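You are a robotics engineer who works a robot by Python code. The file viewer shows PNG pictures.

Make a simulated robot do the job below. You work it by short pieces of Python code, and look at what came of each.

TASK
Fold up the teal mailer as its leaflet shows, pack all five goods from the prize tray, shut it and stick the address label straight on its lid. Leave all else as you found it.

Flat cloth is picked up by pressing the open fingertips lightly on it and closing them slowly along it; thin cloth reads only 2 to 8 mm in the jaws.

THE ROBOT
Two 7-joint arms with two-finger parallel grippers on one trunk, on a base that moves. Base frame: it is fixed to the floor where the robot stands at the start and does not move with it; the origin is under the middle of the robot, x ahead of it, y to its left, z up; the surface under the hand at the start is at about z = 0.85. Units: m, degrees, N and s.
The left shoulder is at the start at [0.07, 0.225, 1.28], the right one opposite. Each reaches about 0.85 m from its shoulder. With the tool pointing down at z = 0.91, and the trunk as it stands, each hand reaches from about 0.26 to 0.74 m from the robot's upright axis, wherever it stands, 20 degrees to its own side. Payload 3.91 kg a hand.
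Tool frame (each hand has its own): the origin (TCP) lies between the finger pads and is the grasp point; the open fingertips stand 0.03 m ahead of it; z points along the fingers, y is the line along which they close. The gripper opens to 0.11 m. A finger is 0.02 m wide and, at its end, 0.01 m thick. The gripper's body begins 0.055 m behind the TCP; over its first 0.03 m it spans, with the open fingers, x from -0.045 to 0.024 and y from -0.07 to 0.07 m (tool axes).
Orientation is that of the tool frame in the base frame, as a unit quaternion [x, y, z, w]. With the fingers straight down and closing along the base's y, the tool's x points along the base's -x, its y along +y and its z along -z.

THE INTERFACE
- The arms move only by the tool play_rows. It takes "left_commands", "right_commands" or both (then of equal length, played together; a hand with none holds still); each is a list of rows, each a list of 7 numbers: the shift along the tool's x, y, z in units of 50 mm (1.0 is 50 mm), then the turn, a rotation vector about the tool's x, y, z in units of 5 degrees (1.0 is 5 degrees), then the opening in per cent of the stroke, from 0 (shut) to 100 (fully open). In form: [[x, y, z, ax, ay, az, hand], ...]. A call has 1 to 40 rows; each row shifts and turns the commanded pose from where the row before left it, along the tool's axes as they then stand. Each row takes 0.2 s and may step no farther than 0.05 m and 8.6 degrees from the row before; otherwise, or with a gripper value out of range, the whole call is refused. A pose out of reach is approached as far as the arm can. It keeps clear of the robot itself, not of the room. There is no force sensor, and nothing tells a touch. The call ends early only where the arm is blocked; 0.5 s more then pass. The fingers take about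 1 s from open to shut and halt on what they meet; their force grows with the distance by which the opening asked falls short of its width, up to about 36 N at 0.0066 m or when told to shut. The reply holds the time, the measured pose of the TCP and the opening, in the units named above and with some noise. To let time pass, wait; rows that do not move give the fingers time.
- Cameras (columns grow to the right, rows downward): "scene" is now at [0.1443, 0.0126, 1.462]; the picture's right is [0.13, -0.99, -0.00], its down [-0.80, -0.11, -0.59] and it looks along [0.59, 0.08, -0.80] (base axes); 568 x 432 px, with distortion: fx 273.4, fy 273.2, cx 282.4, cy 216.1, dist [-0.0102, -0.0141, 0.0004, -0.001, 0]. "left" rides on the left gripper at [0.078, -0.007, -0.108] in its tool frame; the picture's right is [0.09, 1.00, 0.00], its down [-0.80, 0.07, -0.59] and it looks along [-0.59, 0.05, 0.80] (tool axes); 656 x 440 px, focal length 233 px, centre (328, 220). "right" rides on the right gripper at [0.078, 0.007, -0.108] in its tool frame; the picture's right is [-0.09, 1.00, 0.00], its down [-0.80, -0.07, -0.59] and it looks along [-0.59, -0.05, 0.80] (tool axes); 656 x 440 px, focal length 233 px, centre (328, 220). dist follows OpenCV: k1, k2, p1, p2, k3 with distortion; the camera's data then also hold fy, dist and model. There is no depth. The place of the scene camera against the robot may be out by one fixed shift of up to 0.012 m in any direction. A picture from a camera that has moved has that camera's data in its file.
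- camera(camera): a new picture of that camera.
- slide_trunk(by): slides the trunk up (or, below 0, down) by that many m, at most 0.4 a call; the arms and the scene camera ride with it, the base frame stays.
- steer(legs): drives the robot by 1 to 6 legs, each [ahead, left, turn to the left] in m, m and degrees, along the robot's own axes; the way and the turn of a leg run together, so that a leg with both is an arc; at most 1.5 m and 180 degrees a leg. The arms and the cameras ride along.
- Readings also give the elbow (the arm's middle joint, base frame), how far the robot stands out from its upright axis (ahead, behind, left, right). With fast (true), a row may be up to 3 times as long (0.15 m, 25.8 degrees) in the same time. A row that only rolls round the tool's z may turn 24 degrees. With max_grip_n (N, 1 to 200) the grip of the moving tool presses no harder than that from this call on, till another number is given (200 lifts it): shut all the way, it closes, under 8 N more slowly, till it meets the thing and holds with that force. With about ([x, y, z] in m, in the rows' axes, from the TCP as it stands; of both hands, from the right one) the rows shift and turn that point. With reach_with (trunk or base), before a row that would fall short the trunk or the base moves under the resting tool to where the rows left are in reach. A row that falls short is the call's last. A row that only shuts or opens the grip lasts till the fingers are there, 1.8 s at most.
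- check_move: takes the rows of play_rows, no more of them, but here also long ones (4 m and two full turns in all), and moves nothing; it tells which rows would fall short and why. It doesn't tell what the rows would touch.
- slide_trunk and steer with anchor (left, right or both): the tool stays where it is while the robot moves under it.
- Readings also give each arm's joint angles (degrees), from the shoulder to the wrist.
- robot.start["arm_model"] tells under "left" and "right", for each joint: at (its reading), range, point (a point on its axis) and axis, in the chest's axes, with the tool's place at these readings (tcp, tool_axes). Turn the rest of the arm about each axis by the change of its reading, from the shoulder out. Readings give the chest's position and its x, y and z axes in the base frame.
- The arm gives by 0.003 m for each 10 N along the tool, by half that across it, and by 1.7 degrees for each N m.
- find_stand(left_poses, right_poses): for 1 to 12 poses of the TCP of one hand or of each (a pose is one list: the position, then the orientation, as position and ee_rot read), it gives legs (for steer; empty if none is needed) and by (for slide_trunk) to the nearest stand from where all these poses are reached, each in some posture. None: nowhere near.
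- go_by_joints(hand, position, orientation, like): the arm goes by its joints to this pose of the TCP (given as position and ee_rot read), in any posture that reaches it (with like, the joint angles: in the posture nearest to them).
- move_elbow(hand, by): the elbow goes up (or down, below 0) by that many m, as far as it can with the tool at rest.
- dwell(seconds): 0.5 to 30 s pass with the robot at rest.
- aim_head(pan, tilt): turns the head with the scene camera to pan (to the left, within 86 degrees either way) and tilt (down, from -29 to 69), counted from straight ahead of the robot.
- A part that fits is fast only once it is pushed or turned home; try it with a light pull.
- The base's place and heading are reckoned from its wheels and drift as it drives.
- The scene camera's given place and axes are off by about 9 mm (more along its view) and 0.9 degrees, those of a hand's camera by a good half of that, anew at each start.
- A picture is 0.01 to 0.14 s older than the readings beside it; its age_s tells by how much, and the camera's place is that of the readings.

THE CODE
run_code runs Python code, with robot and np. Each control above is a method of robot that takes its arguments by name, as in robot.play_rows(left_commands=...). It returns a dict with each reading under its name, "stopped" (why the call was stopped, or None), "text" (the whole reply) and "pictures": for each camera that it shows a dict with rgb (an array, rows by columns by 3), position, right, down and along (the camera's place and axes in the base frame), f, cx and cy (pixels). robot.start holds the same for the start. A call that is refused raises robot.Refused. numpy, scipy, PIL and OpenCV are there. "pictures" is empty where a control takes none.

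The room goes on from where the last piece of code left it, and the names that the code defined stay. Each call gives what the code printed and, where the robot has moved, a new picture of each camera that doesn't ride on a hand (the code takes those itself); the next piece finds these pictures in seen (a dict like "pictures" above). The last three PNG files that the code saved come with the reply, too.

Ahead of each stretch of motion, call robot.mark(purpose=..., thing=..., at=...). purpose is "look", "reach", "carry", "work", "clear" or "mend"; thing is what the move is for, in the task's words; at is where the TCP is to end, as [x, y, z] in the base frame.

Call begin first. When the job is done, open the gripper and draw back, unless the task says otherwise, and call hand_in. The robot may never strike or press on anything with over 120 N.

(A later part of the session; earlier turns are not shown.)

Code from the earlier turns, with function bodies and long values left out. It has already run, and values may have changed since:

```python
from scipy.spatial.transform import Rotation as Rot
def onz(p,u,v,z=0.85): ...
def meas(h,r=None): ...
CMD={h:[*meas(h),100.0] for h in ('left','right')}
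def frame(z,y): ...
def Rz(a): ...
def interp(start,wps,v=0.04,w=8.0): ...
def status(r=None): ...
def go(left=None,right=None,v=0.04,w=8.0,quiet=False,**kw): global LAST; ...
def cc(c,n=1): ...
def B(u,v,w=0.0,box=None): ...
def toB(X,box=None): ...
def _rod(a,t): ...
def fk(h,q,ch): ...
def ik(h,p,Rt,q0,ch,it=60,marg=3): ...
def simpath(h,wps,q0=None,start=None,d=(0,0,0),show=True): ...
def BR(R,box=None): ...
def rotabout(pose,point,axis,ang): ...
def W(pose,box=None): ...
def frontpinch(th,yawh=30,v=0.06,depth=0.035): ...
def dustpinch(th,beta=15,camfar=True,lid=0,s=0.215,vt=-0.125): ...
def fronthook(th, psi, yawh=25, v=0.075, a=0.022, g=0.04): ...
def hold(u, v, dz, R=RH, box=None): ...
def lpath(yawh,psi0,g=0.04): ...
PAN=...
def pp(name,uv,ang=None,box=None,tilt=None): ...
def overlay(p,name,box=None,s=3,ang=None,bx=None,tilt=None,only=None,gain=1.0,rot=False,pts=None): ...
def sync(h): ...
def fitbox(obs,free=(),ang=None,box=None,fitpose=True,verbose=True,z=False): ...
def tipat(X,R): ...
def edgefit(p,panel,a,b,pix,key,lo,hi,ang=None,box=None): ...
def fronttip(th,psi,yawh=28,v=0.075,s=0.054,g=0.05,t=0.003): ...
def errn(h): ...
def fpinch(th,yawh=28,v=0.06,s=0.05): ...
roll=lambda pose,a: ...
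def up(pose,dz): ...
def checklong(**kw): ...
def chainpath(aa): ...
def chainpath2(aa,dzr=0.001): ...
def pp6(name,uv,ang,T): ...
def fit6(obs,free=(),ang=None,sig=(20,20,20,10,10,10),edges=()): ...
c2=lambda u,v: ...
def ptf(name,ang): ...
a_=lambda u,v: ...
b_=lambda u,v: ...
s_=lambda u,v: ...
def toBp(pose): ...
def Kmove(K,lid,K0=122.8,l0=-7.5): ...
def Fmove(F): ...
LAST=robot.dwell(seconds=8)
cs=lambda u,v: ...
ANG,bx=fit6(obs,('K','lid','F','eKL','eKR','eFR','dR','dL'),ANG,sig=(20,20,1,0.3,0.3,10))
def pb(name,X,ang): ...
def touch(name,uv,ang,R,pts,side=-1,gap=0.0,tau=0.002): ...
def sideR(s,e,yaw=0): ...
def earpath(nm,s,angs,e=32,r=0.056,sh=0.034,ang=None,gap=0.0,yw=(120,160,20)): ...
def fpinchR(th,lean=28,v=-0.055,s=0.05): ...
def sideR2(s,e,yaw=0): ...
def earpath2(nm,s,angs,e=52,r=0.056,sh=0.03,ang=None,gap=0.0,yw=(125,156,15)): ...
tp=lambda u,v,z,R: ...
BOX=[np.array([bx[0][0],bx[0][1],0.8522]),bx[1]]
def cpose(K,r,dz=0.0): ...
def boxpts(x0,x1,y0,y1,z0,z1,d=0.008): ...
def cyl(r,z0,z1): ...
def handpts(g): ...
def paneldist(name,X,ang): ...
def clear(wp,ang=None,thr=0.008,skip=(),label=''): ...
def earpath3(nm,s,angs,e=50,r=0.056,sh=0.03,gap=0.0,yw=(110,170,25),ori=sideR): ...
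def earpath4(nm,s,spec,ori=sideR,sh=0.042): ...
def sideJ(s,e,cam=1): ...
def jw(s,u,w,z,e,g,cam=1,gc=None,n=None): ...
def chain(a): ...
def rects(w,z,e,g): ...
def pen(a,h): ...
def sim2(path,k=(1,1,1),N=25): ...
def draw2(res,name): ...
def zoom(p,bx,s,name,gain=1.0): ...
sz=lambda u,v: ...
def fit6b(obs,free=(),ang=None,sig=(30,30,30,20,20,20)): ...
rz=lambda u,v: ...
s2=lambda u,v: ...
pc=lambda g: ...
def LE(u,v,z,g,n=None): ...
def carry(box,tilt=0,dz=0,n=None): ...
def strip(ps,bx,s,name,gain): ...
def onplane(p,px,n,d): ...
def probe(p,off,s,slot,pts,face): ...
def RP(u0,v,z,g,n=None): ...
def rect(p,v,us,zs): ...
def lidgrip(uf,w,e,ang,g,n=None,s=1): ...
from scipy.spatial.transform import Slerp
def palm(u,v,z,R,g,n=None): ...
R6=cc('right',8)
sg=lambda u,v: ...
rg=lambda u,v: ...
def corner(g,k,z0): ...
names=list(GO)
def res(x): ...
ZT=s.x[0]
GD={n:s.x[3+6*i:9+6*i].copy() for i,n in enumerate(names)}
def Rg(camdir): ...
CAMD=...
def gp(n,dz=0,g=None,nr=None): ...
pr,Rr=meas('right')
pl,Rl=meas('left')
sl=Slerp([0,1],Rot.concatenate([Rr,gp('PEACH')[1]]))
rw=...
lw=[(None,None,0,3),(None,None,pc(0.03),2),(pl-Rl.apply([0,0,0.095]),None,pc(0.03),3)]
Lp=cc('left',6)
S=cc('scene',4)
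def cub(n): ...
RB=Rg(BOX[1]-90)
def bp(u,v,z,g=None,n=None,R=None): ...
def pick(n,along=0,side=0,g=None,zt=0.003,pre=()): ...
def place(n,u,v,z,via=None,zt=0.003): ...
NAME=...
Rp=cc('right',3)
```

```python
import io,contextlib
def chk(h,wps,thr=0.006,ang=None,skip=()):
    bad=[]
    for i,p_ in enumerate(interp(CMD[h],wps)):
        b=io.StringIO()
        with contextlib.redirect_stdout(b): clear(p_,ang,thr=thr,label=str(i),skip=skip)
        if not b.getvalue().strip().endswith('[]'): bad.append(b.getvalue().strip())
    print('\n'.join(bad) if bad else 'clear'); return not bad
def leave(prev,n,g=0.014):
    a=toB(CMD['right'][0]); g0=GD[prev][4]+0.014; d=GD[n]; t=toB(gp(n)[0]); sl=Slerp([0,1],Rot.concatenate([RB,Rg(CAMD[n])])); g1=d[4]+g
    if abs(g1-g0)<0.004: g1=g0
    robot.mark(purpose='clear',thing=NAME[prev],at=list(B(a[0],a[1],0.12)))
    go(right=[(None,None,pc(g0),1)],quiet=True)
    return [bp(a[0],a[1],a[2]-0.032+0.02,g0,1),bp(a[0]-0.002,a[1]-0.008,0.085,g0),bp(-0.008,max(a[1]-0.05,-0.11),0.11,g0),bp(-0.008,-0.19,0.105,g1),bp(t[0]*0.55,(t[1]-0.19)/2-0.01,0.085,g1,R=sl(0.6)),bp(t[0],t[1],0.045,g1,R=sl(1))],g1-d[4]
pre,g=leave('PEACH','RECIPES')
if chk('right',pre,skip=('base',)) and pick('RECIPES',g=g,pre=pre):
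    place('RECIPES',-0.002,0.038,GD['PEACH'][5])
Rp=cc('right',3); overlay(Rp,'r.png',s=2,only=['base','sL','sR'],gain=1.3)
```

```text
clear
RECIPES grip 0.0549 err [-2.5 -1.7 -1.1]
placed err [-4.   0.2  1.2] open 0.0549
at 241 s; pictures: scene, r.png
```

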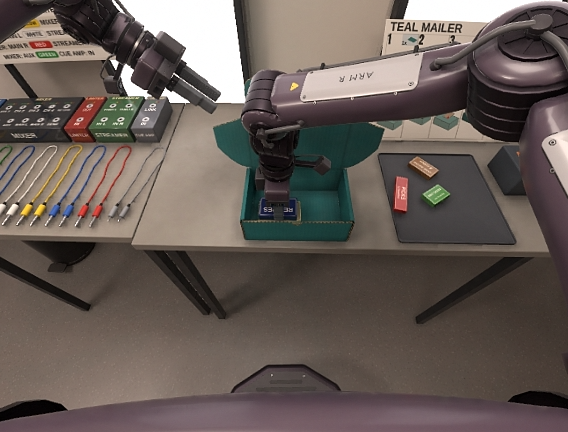

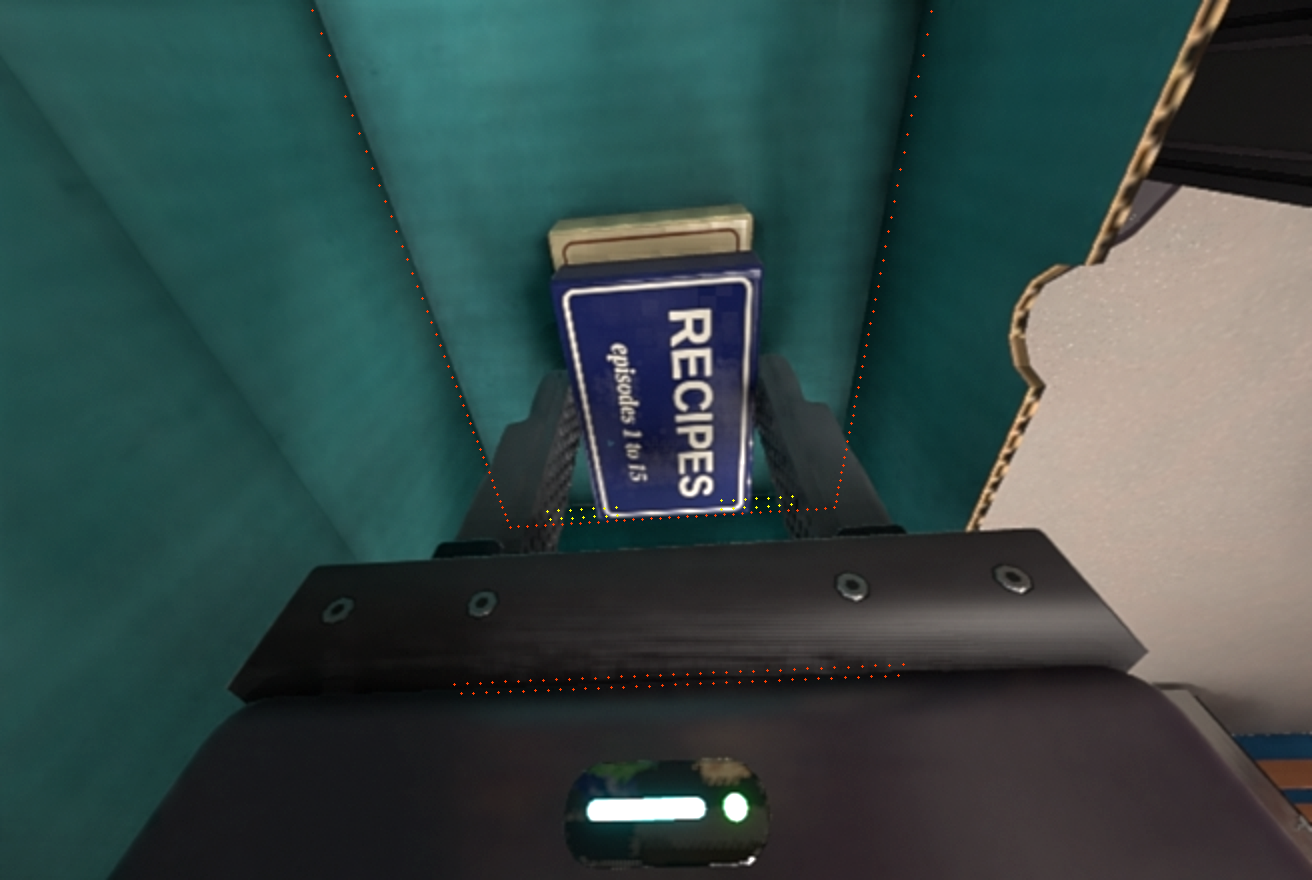

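```python
def place(n,u,v,z,via=None,zt=0.003):
    p,R=CMD['right'][:2]; sl=Slerp([0,1],Rot.concatenate([R,RB])); a=toB(p)
    via=via(sl,a) if via else [bp(a[0]*0.35,(a[1]-0.19)/2-0.01,0.085,R=sl(0.6)),bp(u-0.006,-0.18,0.110)]
    wps=[(p+[0,0,0.03],R,0,1)]+via+[bp(u-0.004,max(v-0.035,-0.12),0.113),bp(u,v,0.085),bp(u,v,z+zt+0.02),bp(u,v,z+zt+0.0005,n=2)]
    wps=[(w[0],w[1],0)+tuple(w[3:]) for w in wps]
    if not chk('right',[(w[0],w[1],pc(GD[n][4])) for w in wps],skip=('base',),thr=0.004): return False
    robot.mark(purpose='carry',thing=NAME[n],at=list(wps[-1][0]))
    ok=go(right=wps,quiet=True,w=8.5); print('placed err',errn('right'),'open',LAST['right_opening']); return ok
CMD['right'][0]=CMD['right'][0]+[-0.003,0,0]
pre,g=leave('RECIPES','CANE')
if chk('right',pre,skip=('base',)) and pick('CANE',g=g,pre=pre):
    place('CANE',-0.003,-0.054,0.0)
Rp=cc('right',3); overlay(Rp,'r.png',s=2,only=['base','sL','sR'],gain=1.3)
```

```text
clear
CANE grip 0.0393 err [ 4.5 -3.3 -0. ]
clear
placed err [ 0.8 -2.8 -1.2] open 0.0393
at 252 s; pictures: scene, r.png
```

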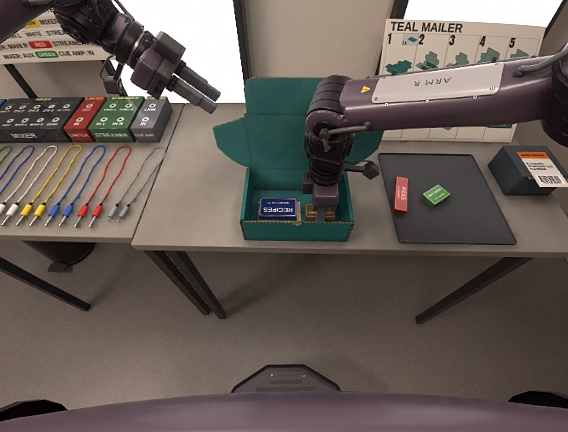

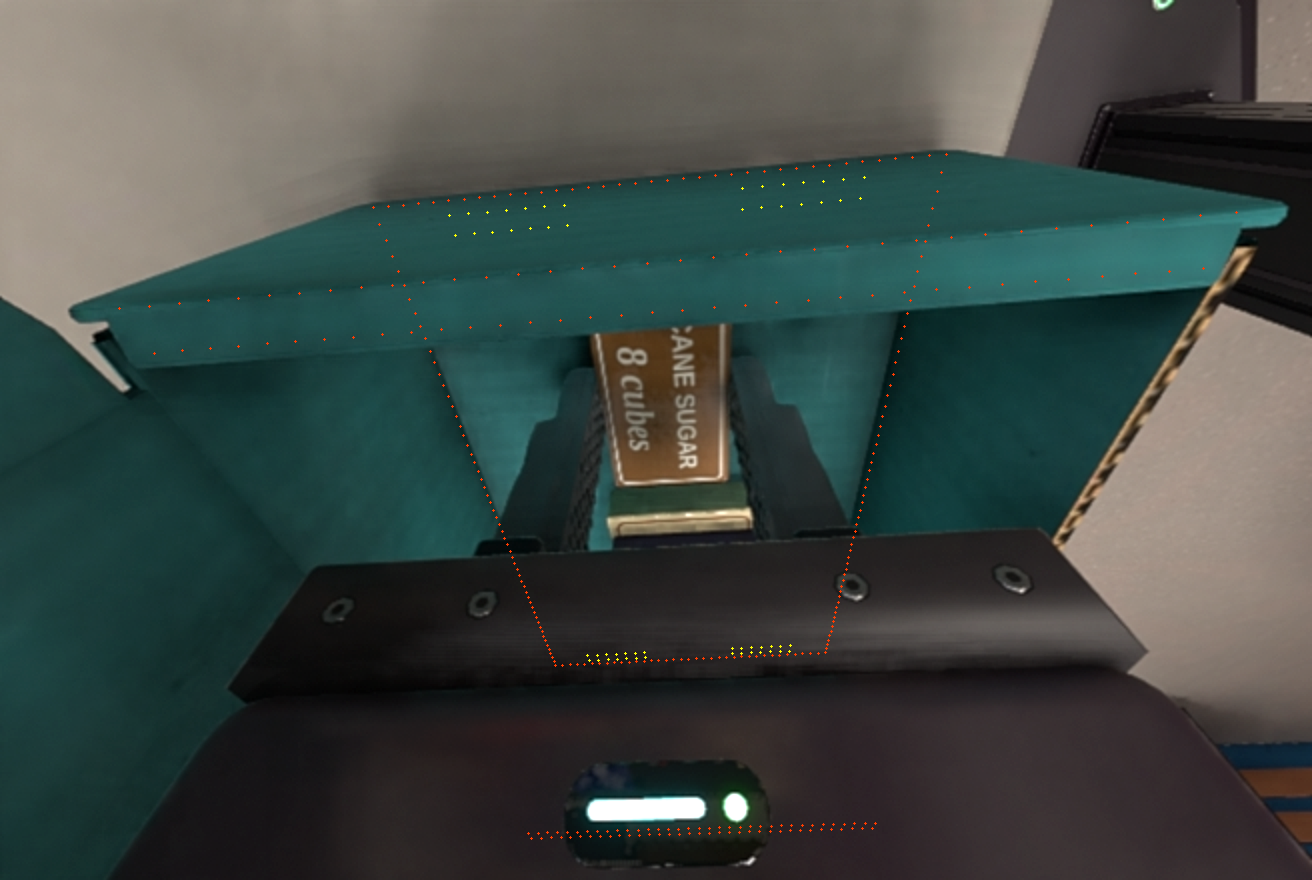

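```python
CMD['right'][0]=CMD['right'][0]+[0.001,-0.002,0]
pre,g=leave('CANE','MINT',g=0.016)
if chk('right',pre,skip=('base',)) and pick('MINT',g=g,pre=pre):
    place('MINT',-0.003,-0.054,GD['CANE'][5])
Rp=cc('right',3); overlay(Rp,'r.png',s=2,only=['base','sL','sR'],gain=1.3)
for nm,q in dict(rim1=(935,140),rim2=(928,330),rim3=(926,520)).items(): print(nm,np.round(onz(R6,*c2(*q),0.857),4))
print([np.round(corner(GD['PICKS'],k,ZT),4) for k in((1,1,0),(-1,1,0))])
```

```text
clear
MINT grip 0.0392 err [-0.3  2.  -2.4]
clear
placed err [ 0.2  2.2 -0.7] open 0.0392
rim1 [0.6279 0.041  0.857 ]
rim2 [0.56   0.0443 0.857 ]
rim3 [0.4825 0.0457 0.857 ]
[array([0.6241, 0.0084, 0.8531]), array([0.5193, 0.039 , 0.8531])]
at 263 s; pictures: scene, r.png
```

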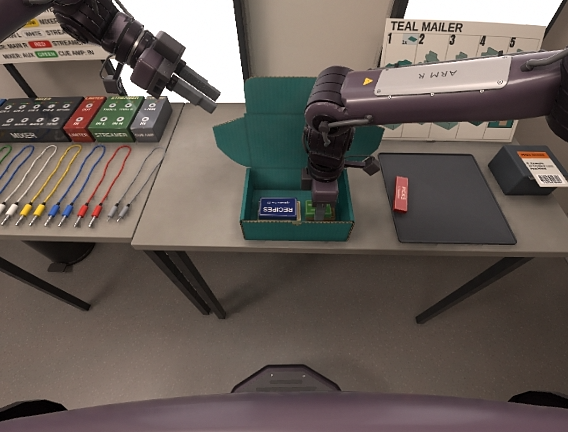

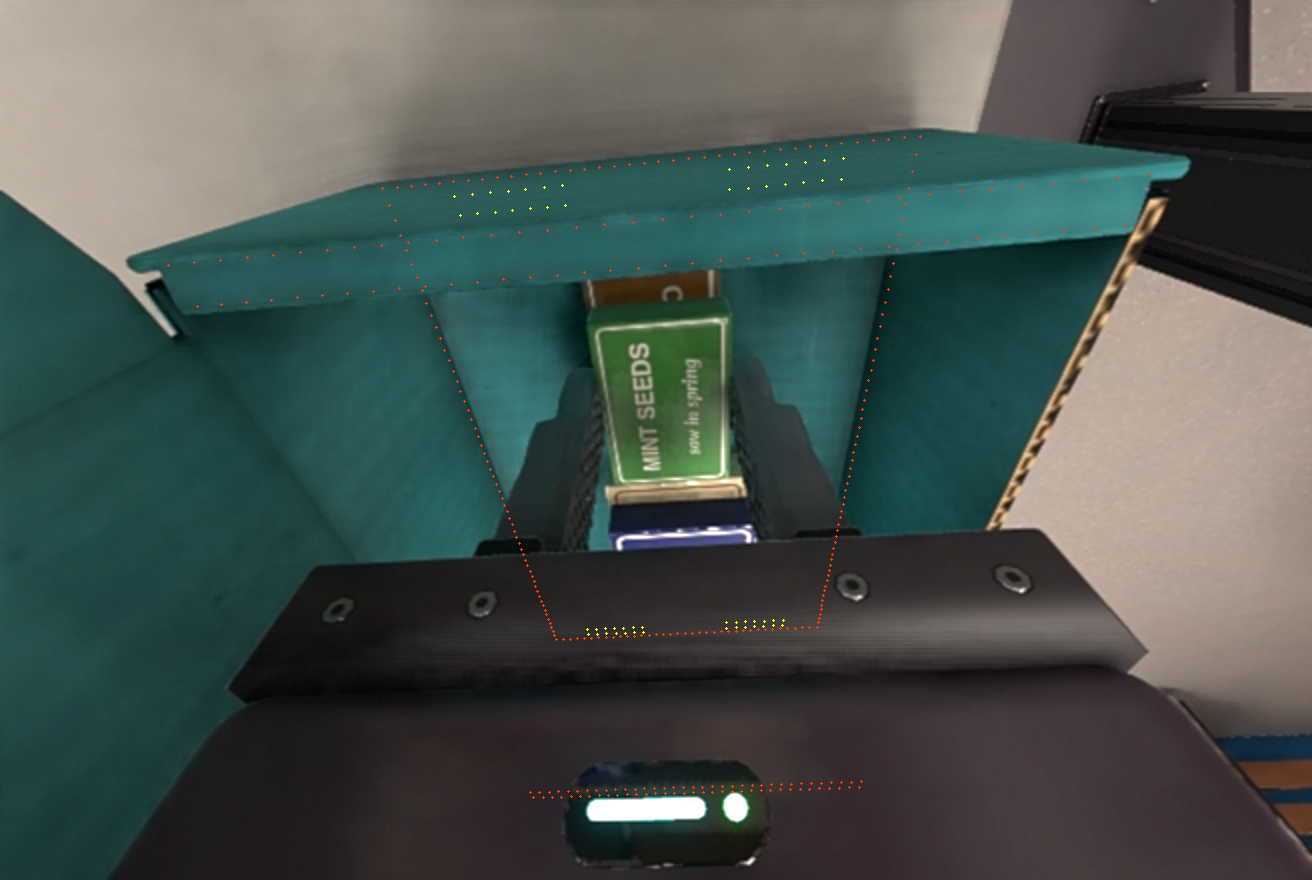

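```python
import inspect
status()
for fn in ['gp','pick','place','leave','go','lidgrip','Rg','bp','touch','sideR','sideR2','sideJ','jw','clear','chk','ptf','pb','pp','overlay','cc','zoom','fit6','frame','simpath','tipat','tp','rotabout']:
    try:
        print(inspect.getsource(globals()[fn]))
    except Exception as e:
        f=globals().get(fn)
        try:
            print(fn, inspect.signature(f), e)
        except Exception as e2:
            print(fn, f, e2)
print(GD,CAMD,NAME)
print(ANG); 
for k,v in PAN.items(): print(k,v)
```

```text
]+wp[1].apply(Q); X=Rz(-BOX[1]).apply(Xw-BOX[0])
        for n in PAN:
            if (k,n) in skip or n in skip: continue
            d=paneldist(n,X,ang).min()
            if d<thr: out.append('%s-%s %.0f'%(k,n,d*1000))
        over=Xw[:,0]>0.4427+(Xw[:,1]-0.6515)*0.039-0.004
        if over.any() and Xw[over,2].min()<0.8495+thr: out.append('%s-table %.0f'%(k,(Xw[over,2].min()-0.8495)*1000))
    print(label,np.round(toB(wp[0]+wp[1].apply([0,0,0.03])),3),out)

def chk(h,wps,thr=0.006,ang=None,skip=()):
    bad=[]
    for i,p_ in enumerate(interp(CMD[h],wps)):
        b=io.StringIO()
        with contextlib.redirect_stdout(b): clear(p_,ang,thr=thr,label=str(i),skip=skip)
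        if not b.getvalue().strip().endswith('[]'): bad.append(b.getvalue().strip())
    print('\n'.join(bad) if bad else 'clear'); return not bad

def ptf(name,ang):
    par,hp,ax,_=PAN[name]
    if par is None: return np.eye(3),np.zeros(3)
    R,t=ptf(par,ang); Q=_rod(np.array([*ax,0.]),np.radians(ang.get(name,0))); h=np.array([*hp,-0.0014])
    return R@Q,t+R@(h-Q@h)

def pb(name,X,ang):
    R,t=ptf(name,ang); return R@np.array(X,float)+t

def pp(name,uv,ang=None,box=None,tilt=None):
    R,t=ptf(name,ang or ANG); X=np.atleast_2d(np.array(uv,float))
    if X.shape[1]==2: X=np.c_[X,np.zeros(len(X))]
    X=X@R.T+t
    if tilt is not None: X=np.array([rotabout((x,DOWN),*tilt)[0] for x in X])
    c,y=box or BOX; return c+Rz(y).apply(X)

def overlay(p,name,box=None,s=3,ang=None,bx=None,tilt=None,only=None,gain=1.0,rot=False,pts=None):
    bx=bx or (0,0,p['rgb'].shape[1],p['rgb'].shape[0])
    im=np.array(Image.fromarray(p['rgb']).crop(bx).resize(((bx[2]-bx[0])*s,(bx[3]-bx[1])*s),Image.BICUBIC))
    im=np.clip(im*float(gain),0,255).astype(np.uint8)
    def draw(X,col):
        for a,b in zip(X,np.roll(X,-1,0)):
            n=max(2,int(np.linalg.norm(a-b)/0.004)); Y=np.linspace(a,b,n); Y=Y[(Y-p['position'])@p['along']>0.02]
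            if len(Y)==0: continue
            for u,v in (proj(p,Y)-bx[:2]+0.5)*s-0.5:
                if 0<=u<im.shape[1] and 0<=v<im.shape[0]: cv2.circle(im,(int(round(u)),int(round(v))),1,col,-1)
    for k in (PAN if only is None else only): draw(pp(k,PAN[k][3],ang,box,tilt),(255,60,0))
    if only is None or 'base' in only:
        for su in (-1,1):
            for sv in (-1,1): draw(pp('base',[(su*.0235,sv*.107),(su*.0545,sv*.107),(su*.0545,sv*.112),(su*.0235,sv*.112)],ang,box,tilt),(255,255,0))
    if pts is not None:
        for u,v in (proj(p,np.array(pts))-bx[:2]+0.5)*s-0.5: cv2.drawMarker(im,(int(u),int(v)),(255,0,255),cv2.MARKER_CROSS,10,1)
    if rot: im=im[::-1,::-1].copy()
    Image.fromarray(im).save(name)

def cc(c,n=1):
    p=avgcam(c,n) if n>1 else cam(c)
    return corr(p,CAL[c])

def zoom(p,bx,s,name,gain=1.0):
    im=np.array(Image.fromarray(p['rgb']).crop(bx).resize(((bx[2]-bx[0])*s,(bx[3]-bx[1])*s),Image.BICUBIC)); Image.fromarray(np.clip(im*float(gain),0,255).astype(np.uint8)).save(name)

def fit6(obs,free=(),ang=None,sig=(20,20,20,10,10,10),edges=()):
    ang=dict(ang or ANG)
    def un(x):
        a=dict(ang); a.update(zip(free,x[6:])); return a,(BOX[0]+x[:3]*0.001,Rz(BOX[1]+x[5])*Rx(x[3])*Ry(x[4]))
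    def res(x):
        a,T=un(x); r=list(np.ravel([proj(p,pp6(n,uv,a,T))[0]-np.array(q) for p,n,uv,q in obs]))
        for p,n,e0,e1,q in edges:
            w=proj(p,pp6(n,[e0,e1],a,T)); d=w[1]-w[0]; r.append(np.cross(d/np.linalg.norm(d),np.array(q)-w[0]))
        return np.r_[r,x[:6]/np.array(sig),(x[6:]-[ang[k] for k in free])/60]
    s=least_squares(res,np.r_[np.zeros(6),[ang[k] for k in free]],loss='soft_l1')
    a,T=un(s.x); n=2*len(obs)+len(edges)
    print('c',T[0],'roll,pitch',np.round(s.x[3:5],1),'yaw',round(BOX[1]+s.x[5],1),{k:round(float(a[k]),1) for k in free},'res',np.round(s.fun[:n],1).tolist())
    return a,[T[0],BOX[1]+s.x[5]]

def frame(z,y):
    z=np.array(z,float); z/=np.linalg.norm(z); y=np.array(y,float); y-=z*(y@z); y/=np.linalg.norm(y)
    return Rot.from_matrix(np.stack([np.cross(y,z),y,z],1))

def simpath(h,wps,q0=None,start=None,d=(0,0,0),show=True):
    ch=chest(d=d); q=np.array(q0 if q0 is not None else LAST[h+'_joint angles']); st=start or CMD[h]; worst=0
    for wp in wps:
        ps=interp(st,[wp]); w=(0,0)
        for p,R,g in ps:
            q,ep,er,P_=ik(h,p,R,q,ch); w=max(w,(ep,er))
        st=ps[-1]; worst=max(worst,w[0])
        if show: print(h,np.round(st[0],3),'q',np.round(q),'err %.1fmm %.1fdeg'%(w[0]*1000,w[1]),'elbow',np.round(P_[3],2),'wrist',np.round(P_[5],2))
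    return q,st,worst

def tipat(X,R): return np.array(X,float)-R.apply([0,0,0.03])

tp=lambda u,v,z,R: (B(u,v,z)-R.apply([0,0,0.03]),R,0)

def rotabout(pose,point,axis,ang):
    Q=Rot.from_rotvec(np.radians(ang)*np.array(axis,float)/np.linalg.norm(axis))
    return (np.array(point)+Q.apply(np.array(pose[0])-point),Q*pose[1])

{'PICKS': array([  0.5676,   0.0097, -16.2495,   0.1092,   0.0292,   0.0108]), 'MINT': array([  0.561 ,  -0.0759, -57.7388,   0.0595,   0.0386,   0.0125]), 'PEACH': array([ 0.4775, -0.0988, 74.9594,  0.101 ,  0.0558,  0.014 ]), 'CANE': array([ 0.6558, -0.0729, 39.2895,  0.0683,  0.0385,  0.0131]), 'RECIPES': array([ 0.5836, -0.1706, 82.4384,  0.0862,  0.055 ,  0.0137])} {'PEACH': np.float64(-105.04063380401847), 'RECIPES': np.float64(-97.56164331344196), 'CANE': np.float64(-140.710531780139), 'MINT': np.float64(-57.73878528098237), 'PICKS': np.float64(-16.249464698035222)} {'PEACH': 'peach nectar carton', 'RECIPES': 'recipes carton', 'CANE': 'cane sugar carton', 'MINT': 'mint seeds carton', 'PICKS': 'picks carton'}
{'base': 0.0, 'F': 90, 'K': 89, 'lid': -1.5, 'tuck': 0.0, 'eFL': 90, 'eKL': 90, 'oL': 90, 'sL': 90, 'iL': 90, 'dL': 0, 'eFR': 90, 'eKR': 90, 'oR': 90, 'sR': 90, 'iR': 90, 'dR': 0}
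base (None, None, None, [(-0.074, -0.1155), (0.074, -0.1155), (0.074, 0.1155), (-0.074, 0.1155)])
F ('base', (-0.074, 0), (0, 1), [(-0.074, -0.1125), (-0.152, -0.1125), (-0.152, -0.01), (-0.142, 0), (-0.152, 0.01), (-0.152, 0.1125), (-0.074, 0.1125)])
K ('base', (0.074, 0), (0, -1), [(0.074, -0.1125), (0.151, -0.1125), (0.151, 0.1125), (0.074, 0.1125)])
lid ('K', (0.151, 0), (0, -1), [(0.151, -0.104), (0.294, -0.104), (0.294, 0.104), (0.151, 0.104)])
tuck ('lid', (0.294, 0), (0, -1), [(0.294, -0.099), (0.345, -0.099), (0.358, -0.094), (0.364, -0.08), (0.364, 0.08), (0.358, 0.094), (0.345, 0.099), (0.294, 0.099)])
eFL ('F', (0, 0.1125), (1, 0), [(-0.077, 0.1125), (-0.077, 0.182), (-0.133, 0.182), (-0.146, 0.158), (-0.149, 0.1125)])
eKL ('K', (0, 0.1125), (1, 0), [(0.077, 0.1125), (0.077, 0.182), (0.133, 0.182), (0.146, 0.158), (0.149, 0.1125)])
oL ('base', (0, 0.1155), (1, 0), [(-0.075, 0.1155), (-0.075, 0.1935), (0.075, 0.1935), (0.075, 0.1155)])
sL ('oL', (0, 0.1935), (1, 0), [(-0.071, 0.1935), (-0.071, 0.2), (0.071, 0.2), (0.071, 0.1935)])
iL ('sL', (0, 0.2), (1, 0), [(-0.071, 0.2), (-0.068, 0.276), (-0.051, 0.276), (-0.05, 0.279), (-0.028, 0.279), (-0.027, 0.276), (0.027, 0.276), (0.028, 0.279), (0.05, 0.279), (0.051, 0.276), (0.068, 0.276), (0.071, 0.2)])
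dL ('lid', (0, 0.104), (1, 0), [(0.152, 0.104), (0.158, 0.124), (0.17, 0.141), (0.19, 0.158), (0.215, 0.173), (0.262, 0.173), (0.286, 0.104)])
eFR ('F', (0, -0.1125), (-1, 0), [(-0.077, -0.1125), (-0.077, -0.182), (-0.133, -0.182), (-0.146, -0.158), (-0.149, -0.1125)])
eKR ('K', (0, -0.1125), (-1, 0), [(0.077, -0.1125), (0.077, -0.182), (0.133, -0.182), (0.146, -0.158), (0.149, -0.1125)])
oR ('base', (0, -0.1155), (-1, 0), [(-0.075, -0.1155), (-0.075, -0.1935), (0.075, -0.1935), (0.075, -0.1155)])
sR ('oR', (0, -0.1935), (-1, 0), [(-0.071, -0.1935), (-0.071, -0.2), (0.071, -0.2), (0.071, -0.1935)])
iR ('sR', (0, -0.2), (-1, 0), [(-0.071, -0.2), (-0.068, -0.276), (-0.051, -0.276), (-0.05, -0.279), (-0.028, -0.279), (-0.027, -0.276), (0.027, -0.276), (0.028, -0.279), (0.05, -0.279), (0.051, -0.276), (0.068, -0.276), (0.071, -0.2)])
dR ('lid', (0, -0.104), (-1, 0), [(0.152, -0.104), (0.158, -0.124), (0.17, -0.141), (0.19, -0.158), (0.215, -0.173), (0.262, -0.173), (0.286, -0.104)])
at 263 s; pictures: none, as the robot has not moved
```

```python
status()
p=cc('scene',3); zoom(p,(0,0,568,432),2,'s.png',1.1)
```

```text
left p [0.6019 0.4482 1.1182] err mm [-0.7  4.4  1.2] rot err [-0.  -0.1  0.1] open 0.0298 q [104.9, 39.0, -96.2, 65.7, -70.7, 51.7, 38.9]
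right p [0.5149 0.2235 0.8999] err mm [ 0.2  2.2 -0.7] rot err [-0.1 -0.1 -0.2] open 0.0392 q [104.1, 18.0, -119.1, 87.5, -65.9, 14.1, 71.4]
at 263 s; pictures: s.png
```

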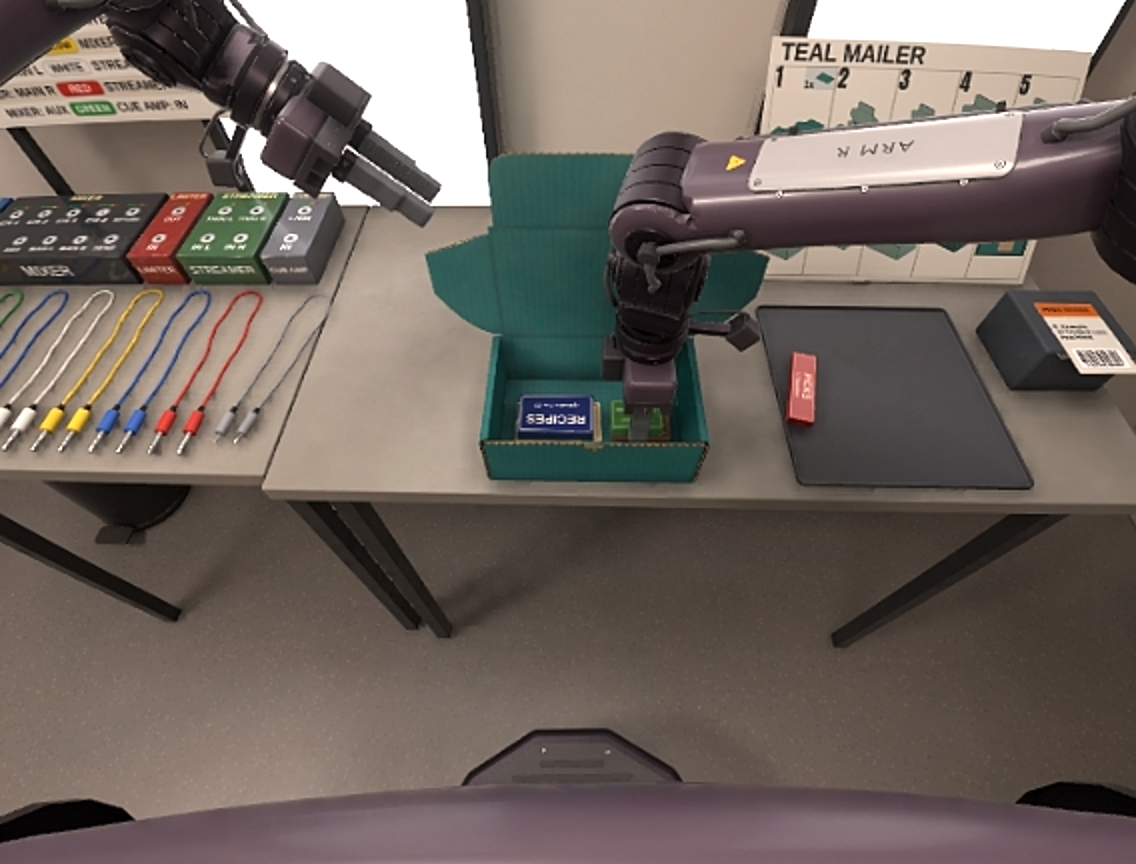

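```python
pre,g=leave('MINT','PICKS',g=0.012)
print(g)
print(chk('right',pre+[gp('PICKS',g=GD['PICKS'][4]+g)],skip=('base',)))
simpath('right',pre+[gp('PICKS',g=GD['PICKS'][4]+g)])
p=cc('scene',3); zoom(p,(360,140,460,250),8,'s.png',1.2)
d=GD['PICKS']
cs=[np.array([d[0],d[1],ZT+d[5]])+Rz(d[2]).apply([a*d[3]/2,b*d[4]/2,0]) for a in(-1,1) for b in(-1,1)]
overlay(p,'o.png',bx=(360,140,460,250),s=8,only=[],pts=cs)
```

```text
0.012000000000000004
clear
True
right [0.515 0.221 0.921] q [ 106.   18. -118.   87.  -67.   16.   71.] err 0.0mm 0.0deg elbow [0.35 0.   1.28] wrist [0.51 0.22 1.11]
right [0.512 0.213 0.969] q [ 111.   20. -116.   90.  -71.   20.   70.] err 0.0mm 0.0deg elbow [ 0.34 -0.01  1.31] wrist [0.51 0.21 1.16]
right [0.508 0.172 0.994] q [ 115.   27. -117.   94.  -74.   21.   67.] err 0.0mm 0.0deg elbow [ 0.32 -0.04  1.32] wrist [0.51 0.17 1.18]
right [0.505 0.086 0.989] q [ 118.   39. -122.   97.  -74.   20.   57.] err 0.0mm 0.0deg elbow [ 0.29 -0.1   1.32] wrist [0.51 0.09 1.18]
right [0.543 0.037 0.969] q [ 119.   37. -132.   87.  -67.   24.    3.] err 0.0mm 0.0deg elbow [ 0.29 -0.09  1.32] wrist [0.54 0.04 1.16]
right [0.568 0.01  0.929] q [ 116.   33. -140.   79.  -58.   27.  -29.] err 0.0mm 0.0deg elbow [ 0.31 -0.08  1.31] wrist [0.57 0.01 1.12]
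right [0.568 0.01  0.888] q [ 110.   32. -141.   77.  -55.   25.  -28.] err 0.0mm 0.0deg elbow [ 0.32 -0.07  1.29] wrist [0.57 0.01 1.08]
at 263 s; pictures: scene, s.png, o.png
```

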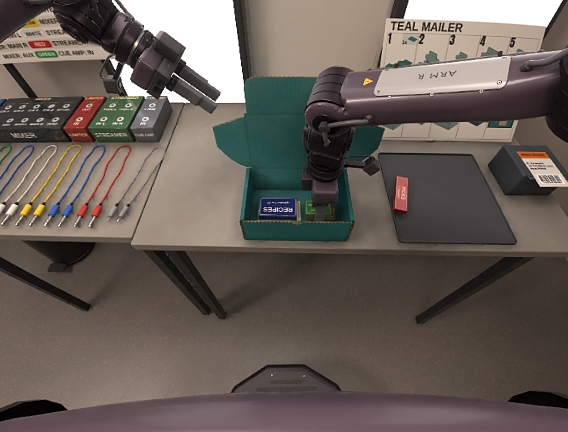

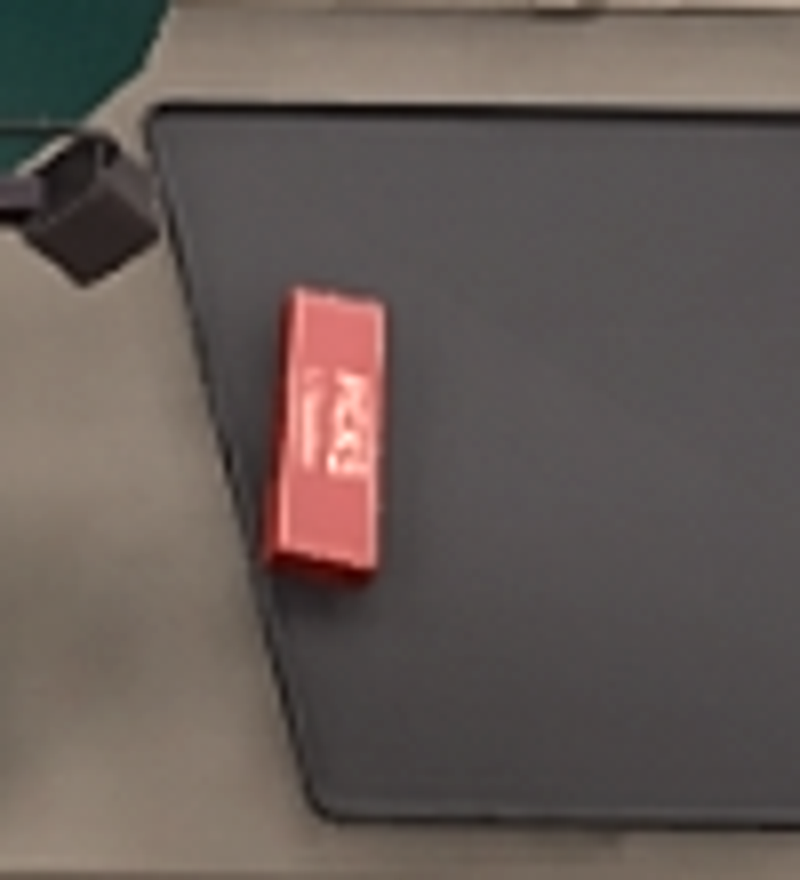

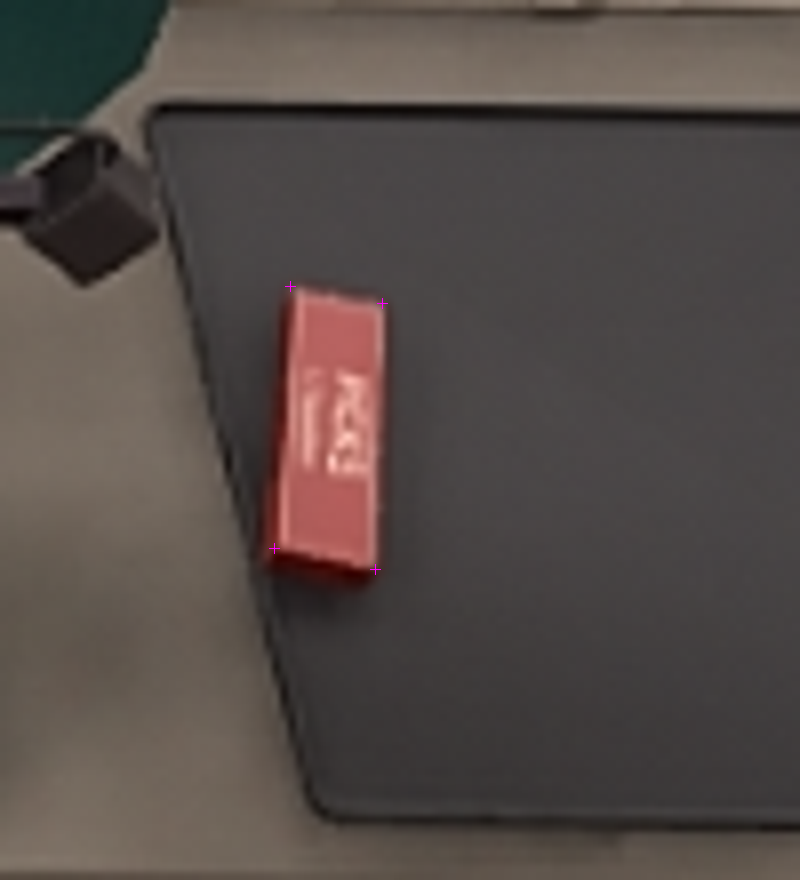

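```python
ok=pick('PICKS',along=0.010,g=g,zt=0.004,pre=pre); print(ok)
status()
p=cc('right'); zoom(p,(0,0,656,440),2,'r.png',1.2)
```

```text
PICKS grip 0.0291 err [ 1.6 -0.4  0.6]
True
left p [0.6015 0.4467 1.1178] err mm [-1.1  2.9  0.8] rot err [0.1 0.  0.3] open 0.0298 q [104.8, 39.0, -96.2, 65.8, -70.6, 51.6, 38.9]
right p [0.5788 0.0065 0.8897] err mm [ 1.6 -0.4  0.6] rot err [-0.2  0.   0.3] open 0.0291 q [104.0, 35.8, -127.8, 73.0, -64.5, 18.9, -36.0]
at 269 s; pictures: scene, r.png
```

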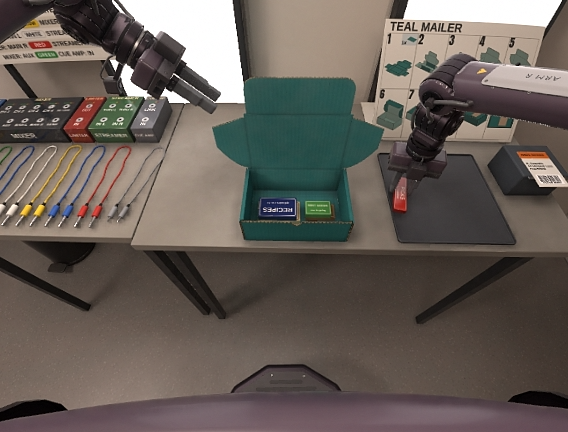

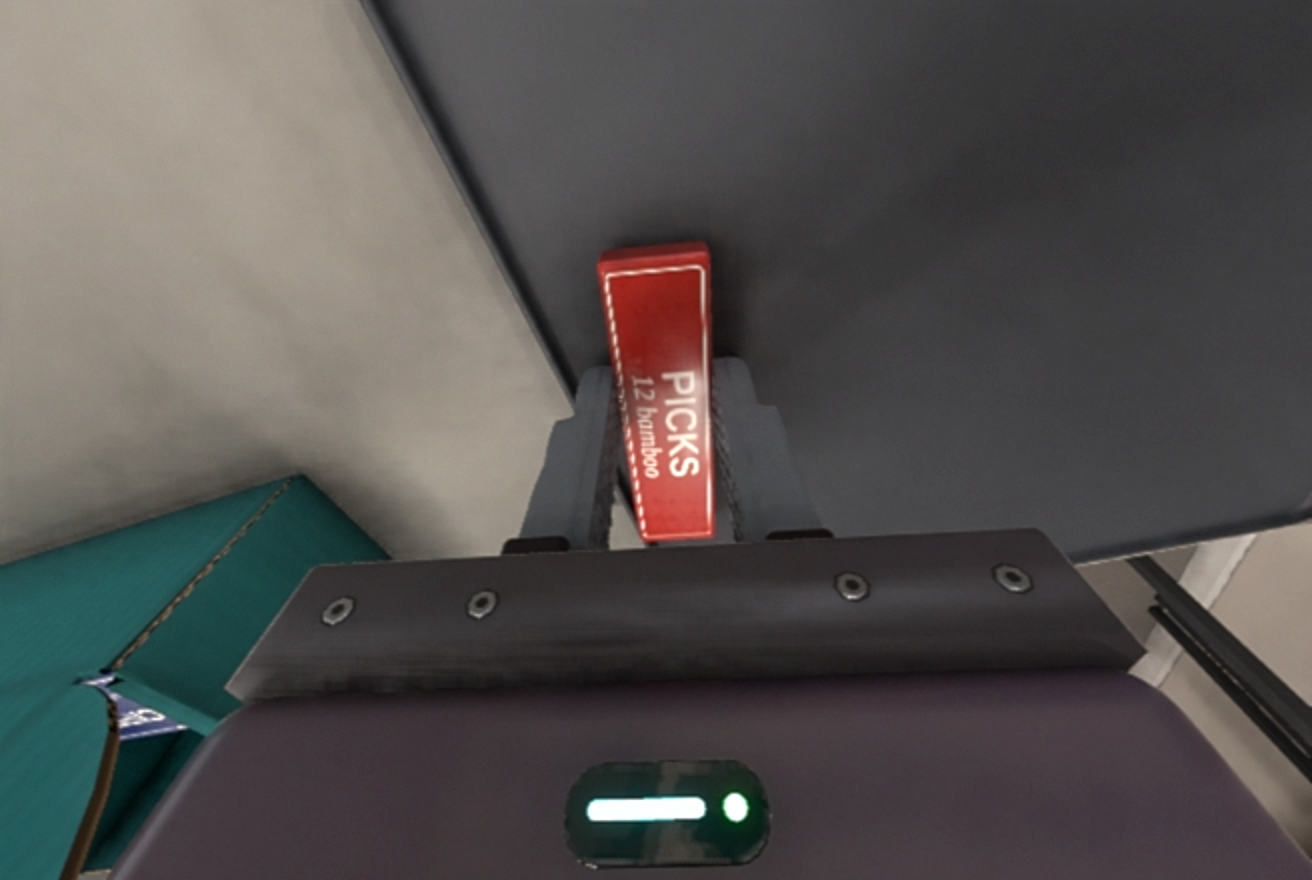

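```python
p=cc('scene',4)
pts=[B(-0.004+a*0.0275,0.038+b*0.043,0.0277) for a in(-1,1) for b in(-1,1)]+[B(-0.003+a*0.0193,-0.054+b*0.03,0.0256) for a in(-1,1) for b in(-1,1)]
overlay(p,'o.png',bx=(205,65,395,250),s=6,pts=pts,gain=1.3,only=['F','K','lid','tuck','dL','dR','sL','sR'])
zoom(p,(205,65,395,250),6,'s.png',1.4)
```

```text
at 269 s; pictures: o.png, s.png
```

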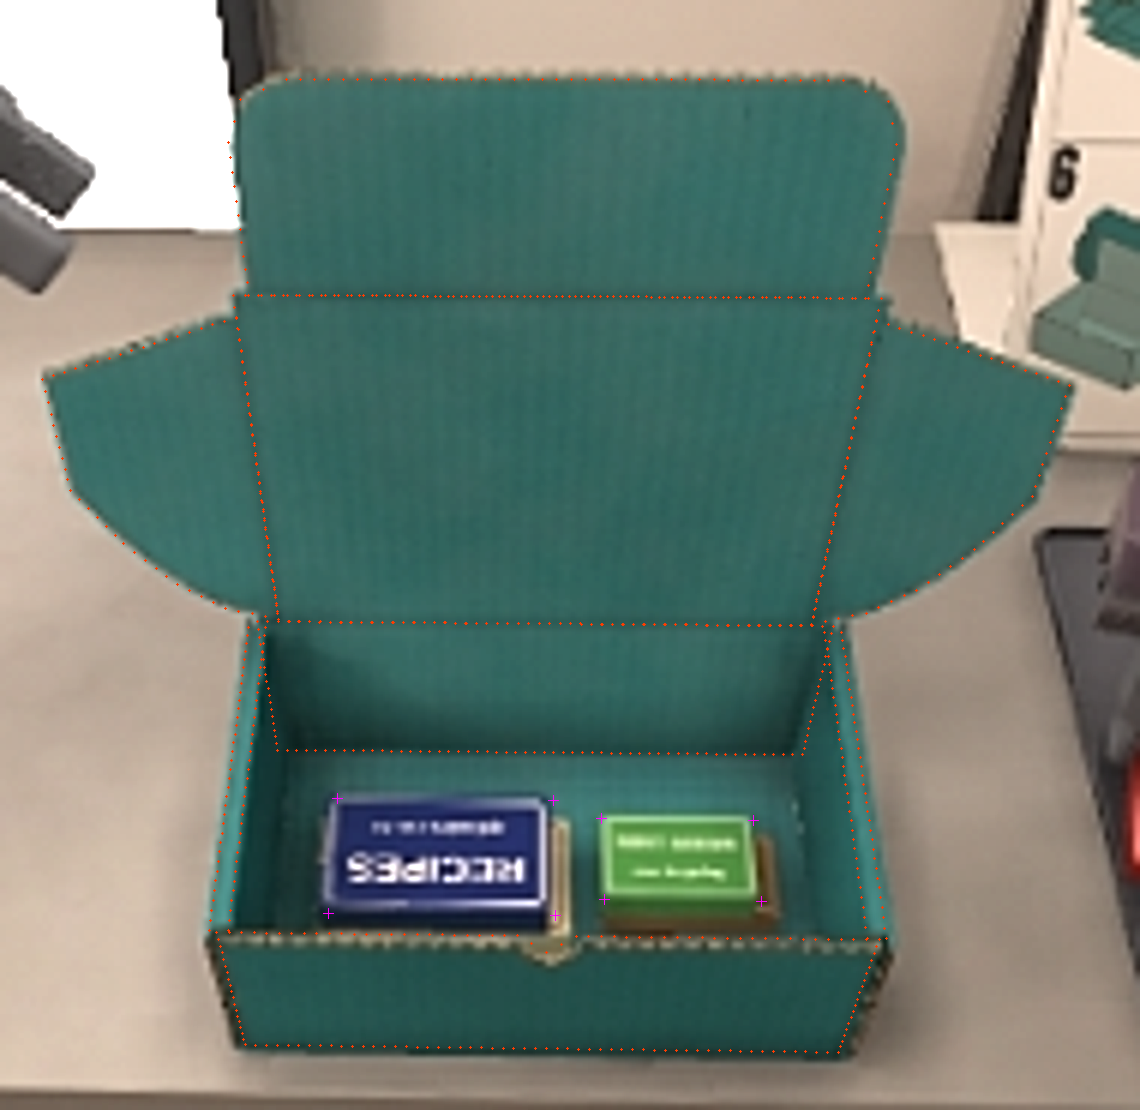

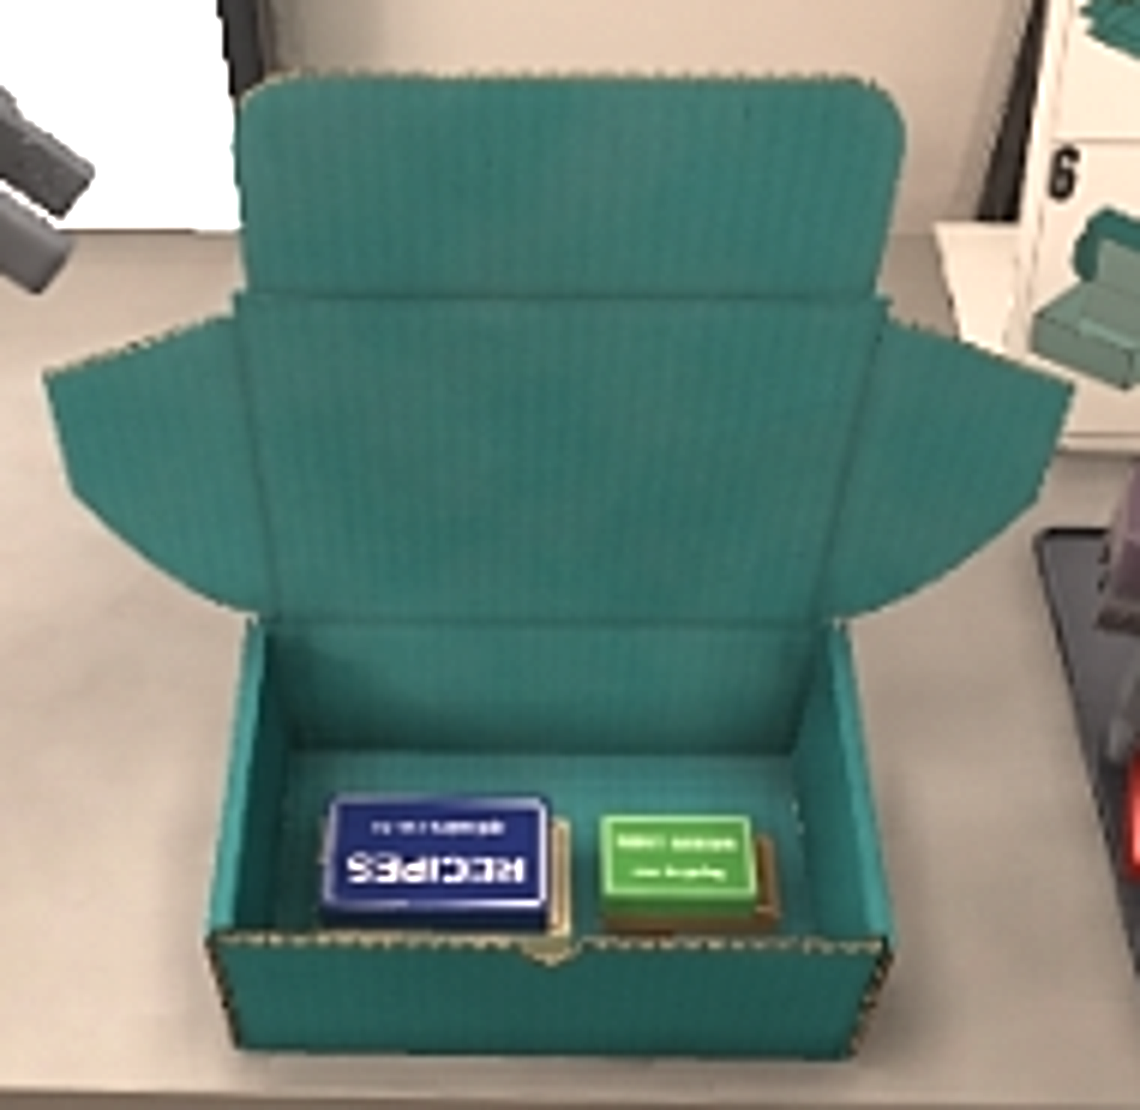

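```python
ok=place('PICKS',-0.003,0.0225,GD['PEACH'][5]+GD['RECIPES'][5],zt=0.0045); print(ok)
status()
p=cc('right'); zoom(p,(0,0,656,440),2,'r.png',1.3)
```

```text
clear
placed err [ 1.1 -0.7  2.2] open 0.0294
True
left p [0.6002 0.4486 1.1185] err mm [-2.4  4.8  1.5] rot err [-0.  -0.1  0.2] open 0.0298 q [104.7, 38.9, -96.3, 65.6, -70.5, 51.6, 38.8]
right p [0.5183 0.2971 0.9189] err mm [ 1.1 -0.7  2.2] rot err [-0.2 -0.2 -0. ] open 0.0294 q [105.2, 5.1, -118.5, 78.9, -66.0, 19.5, 76.3]
at 274 s; pictures: scene, r.png
```

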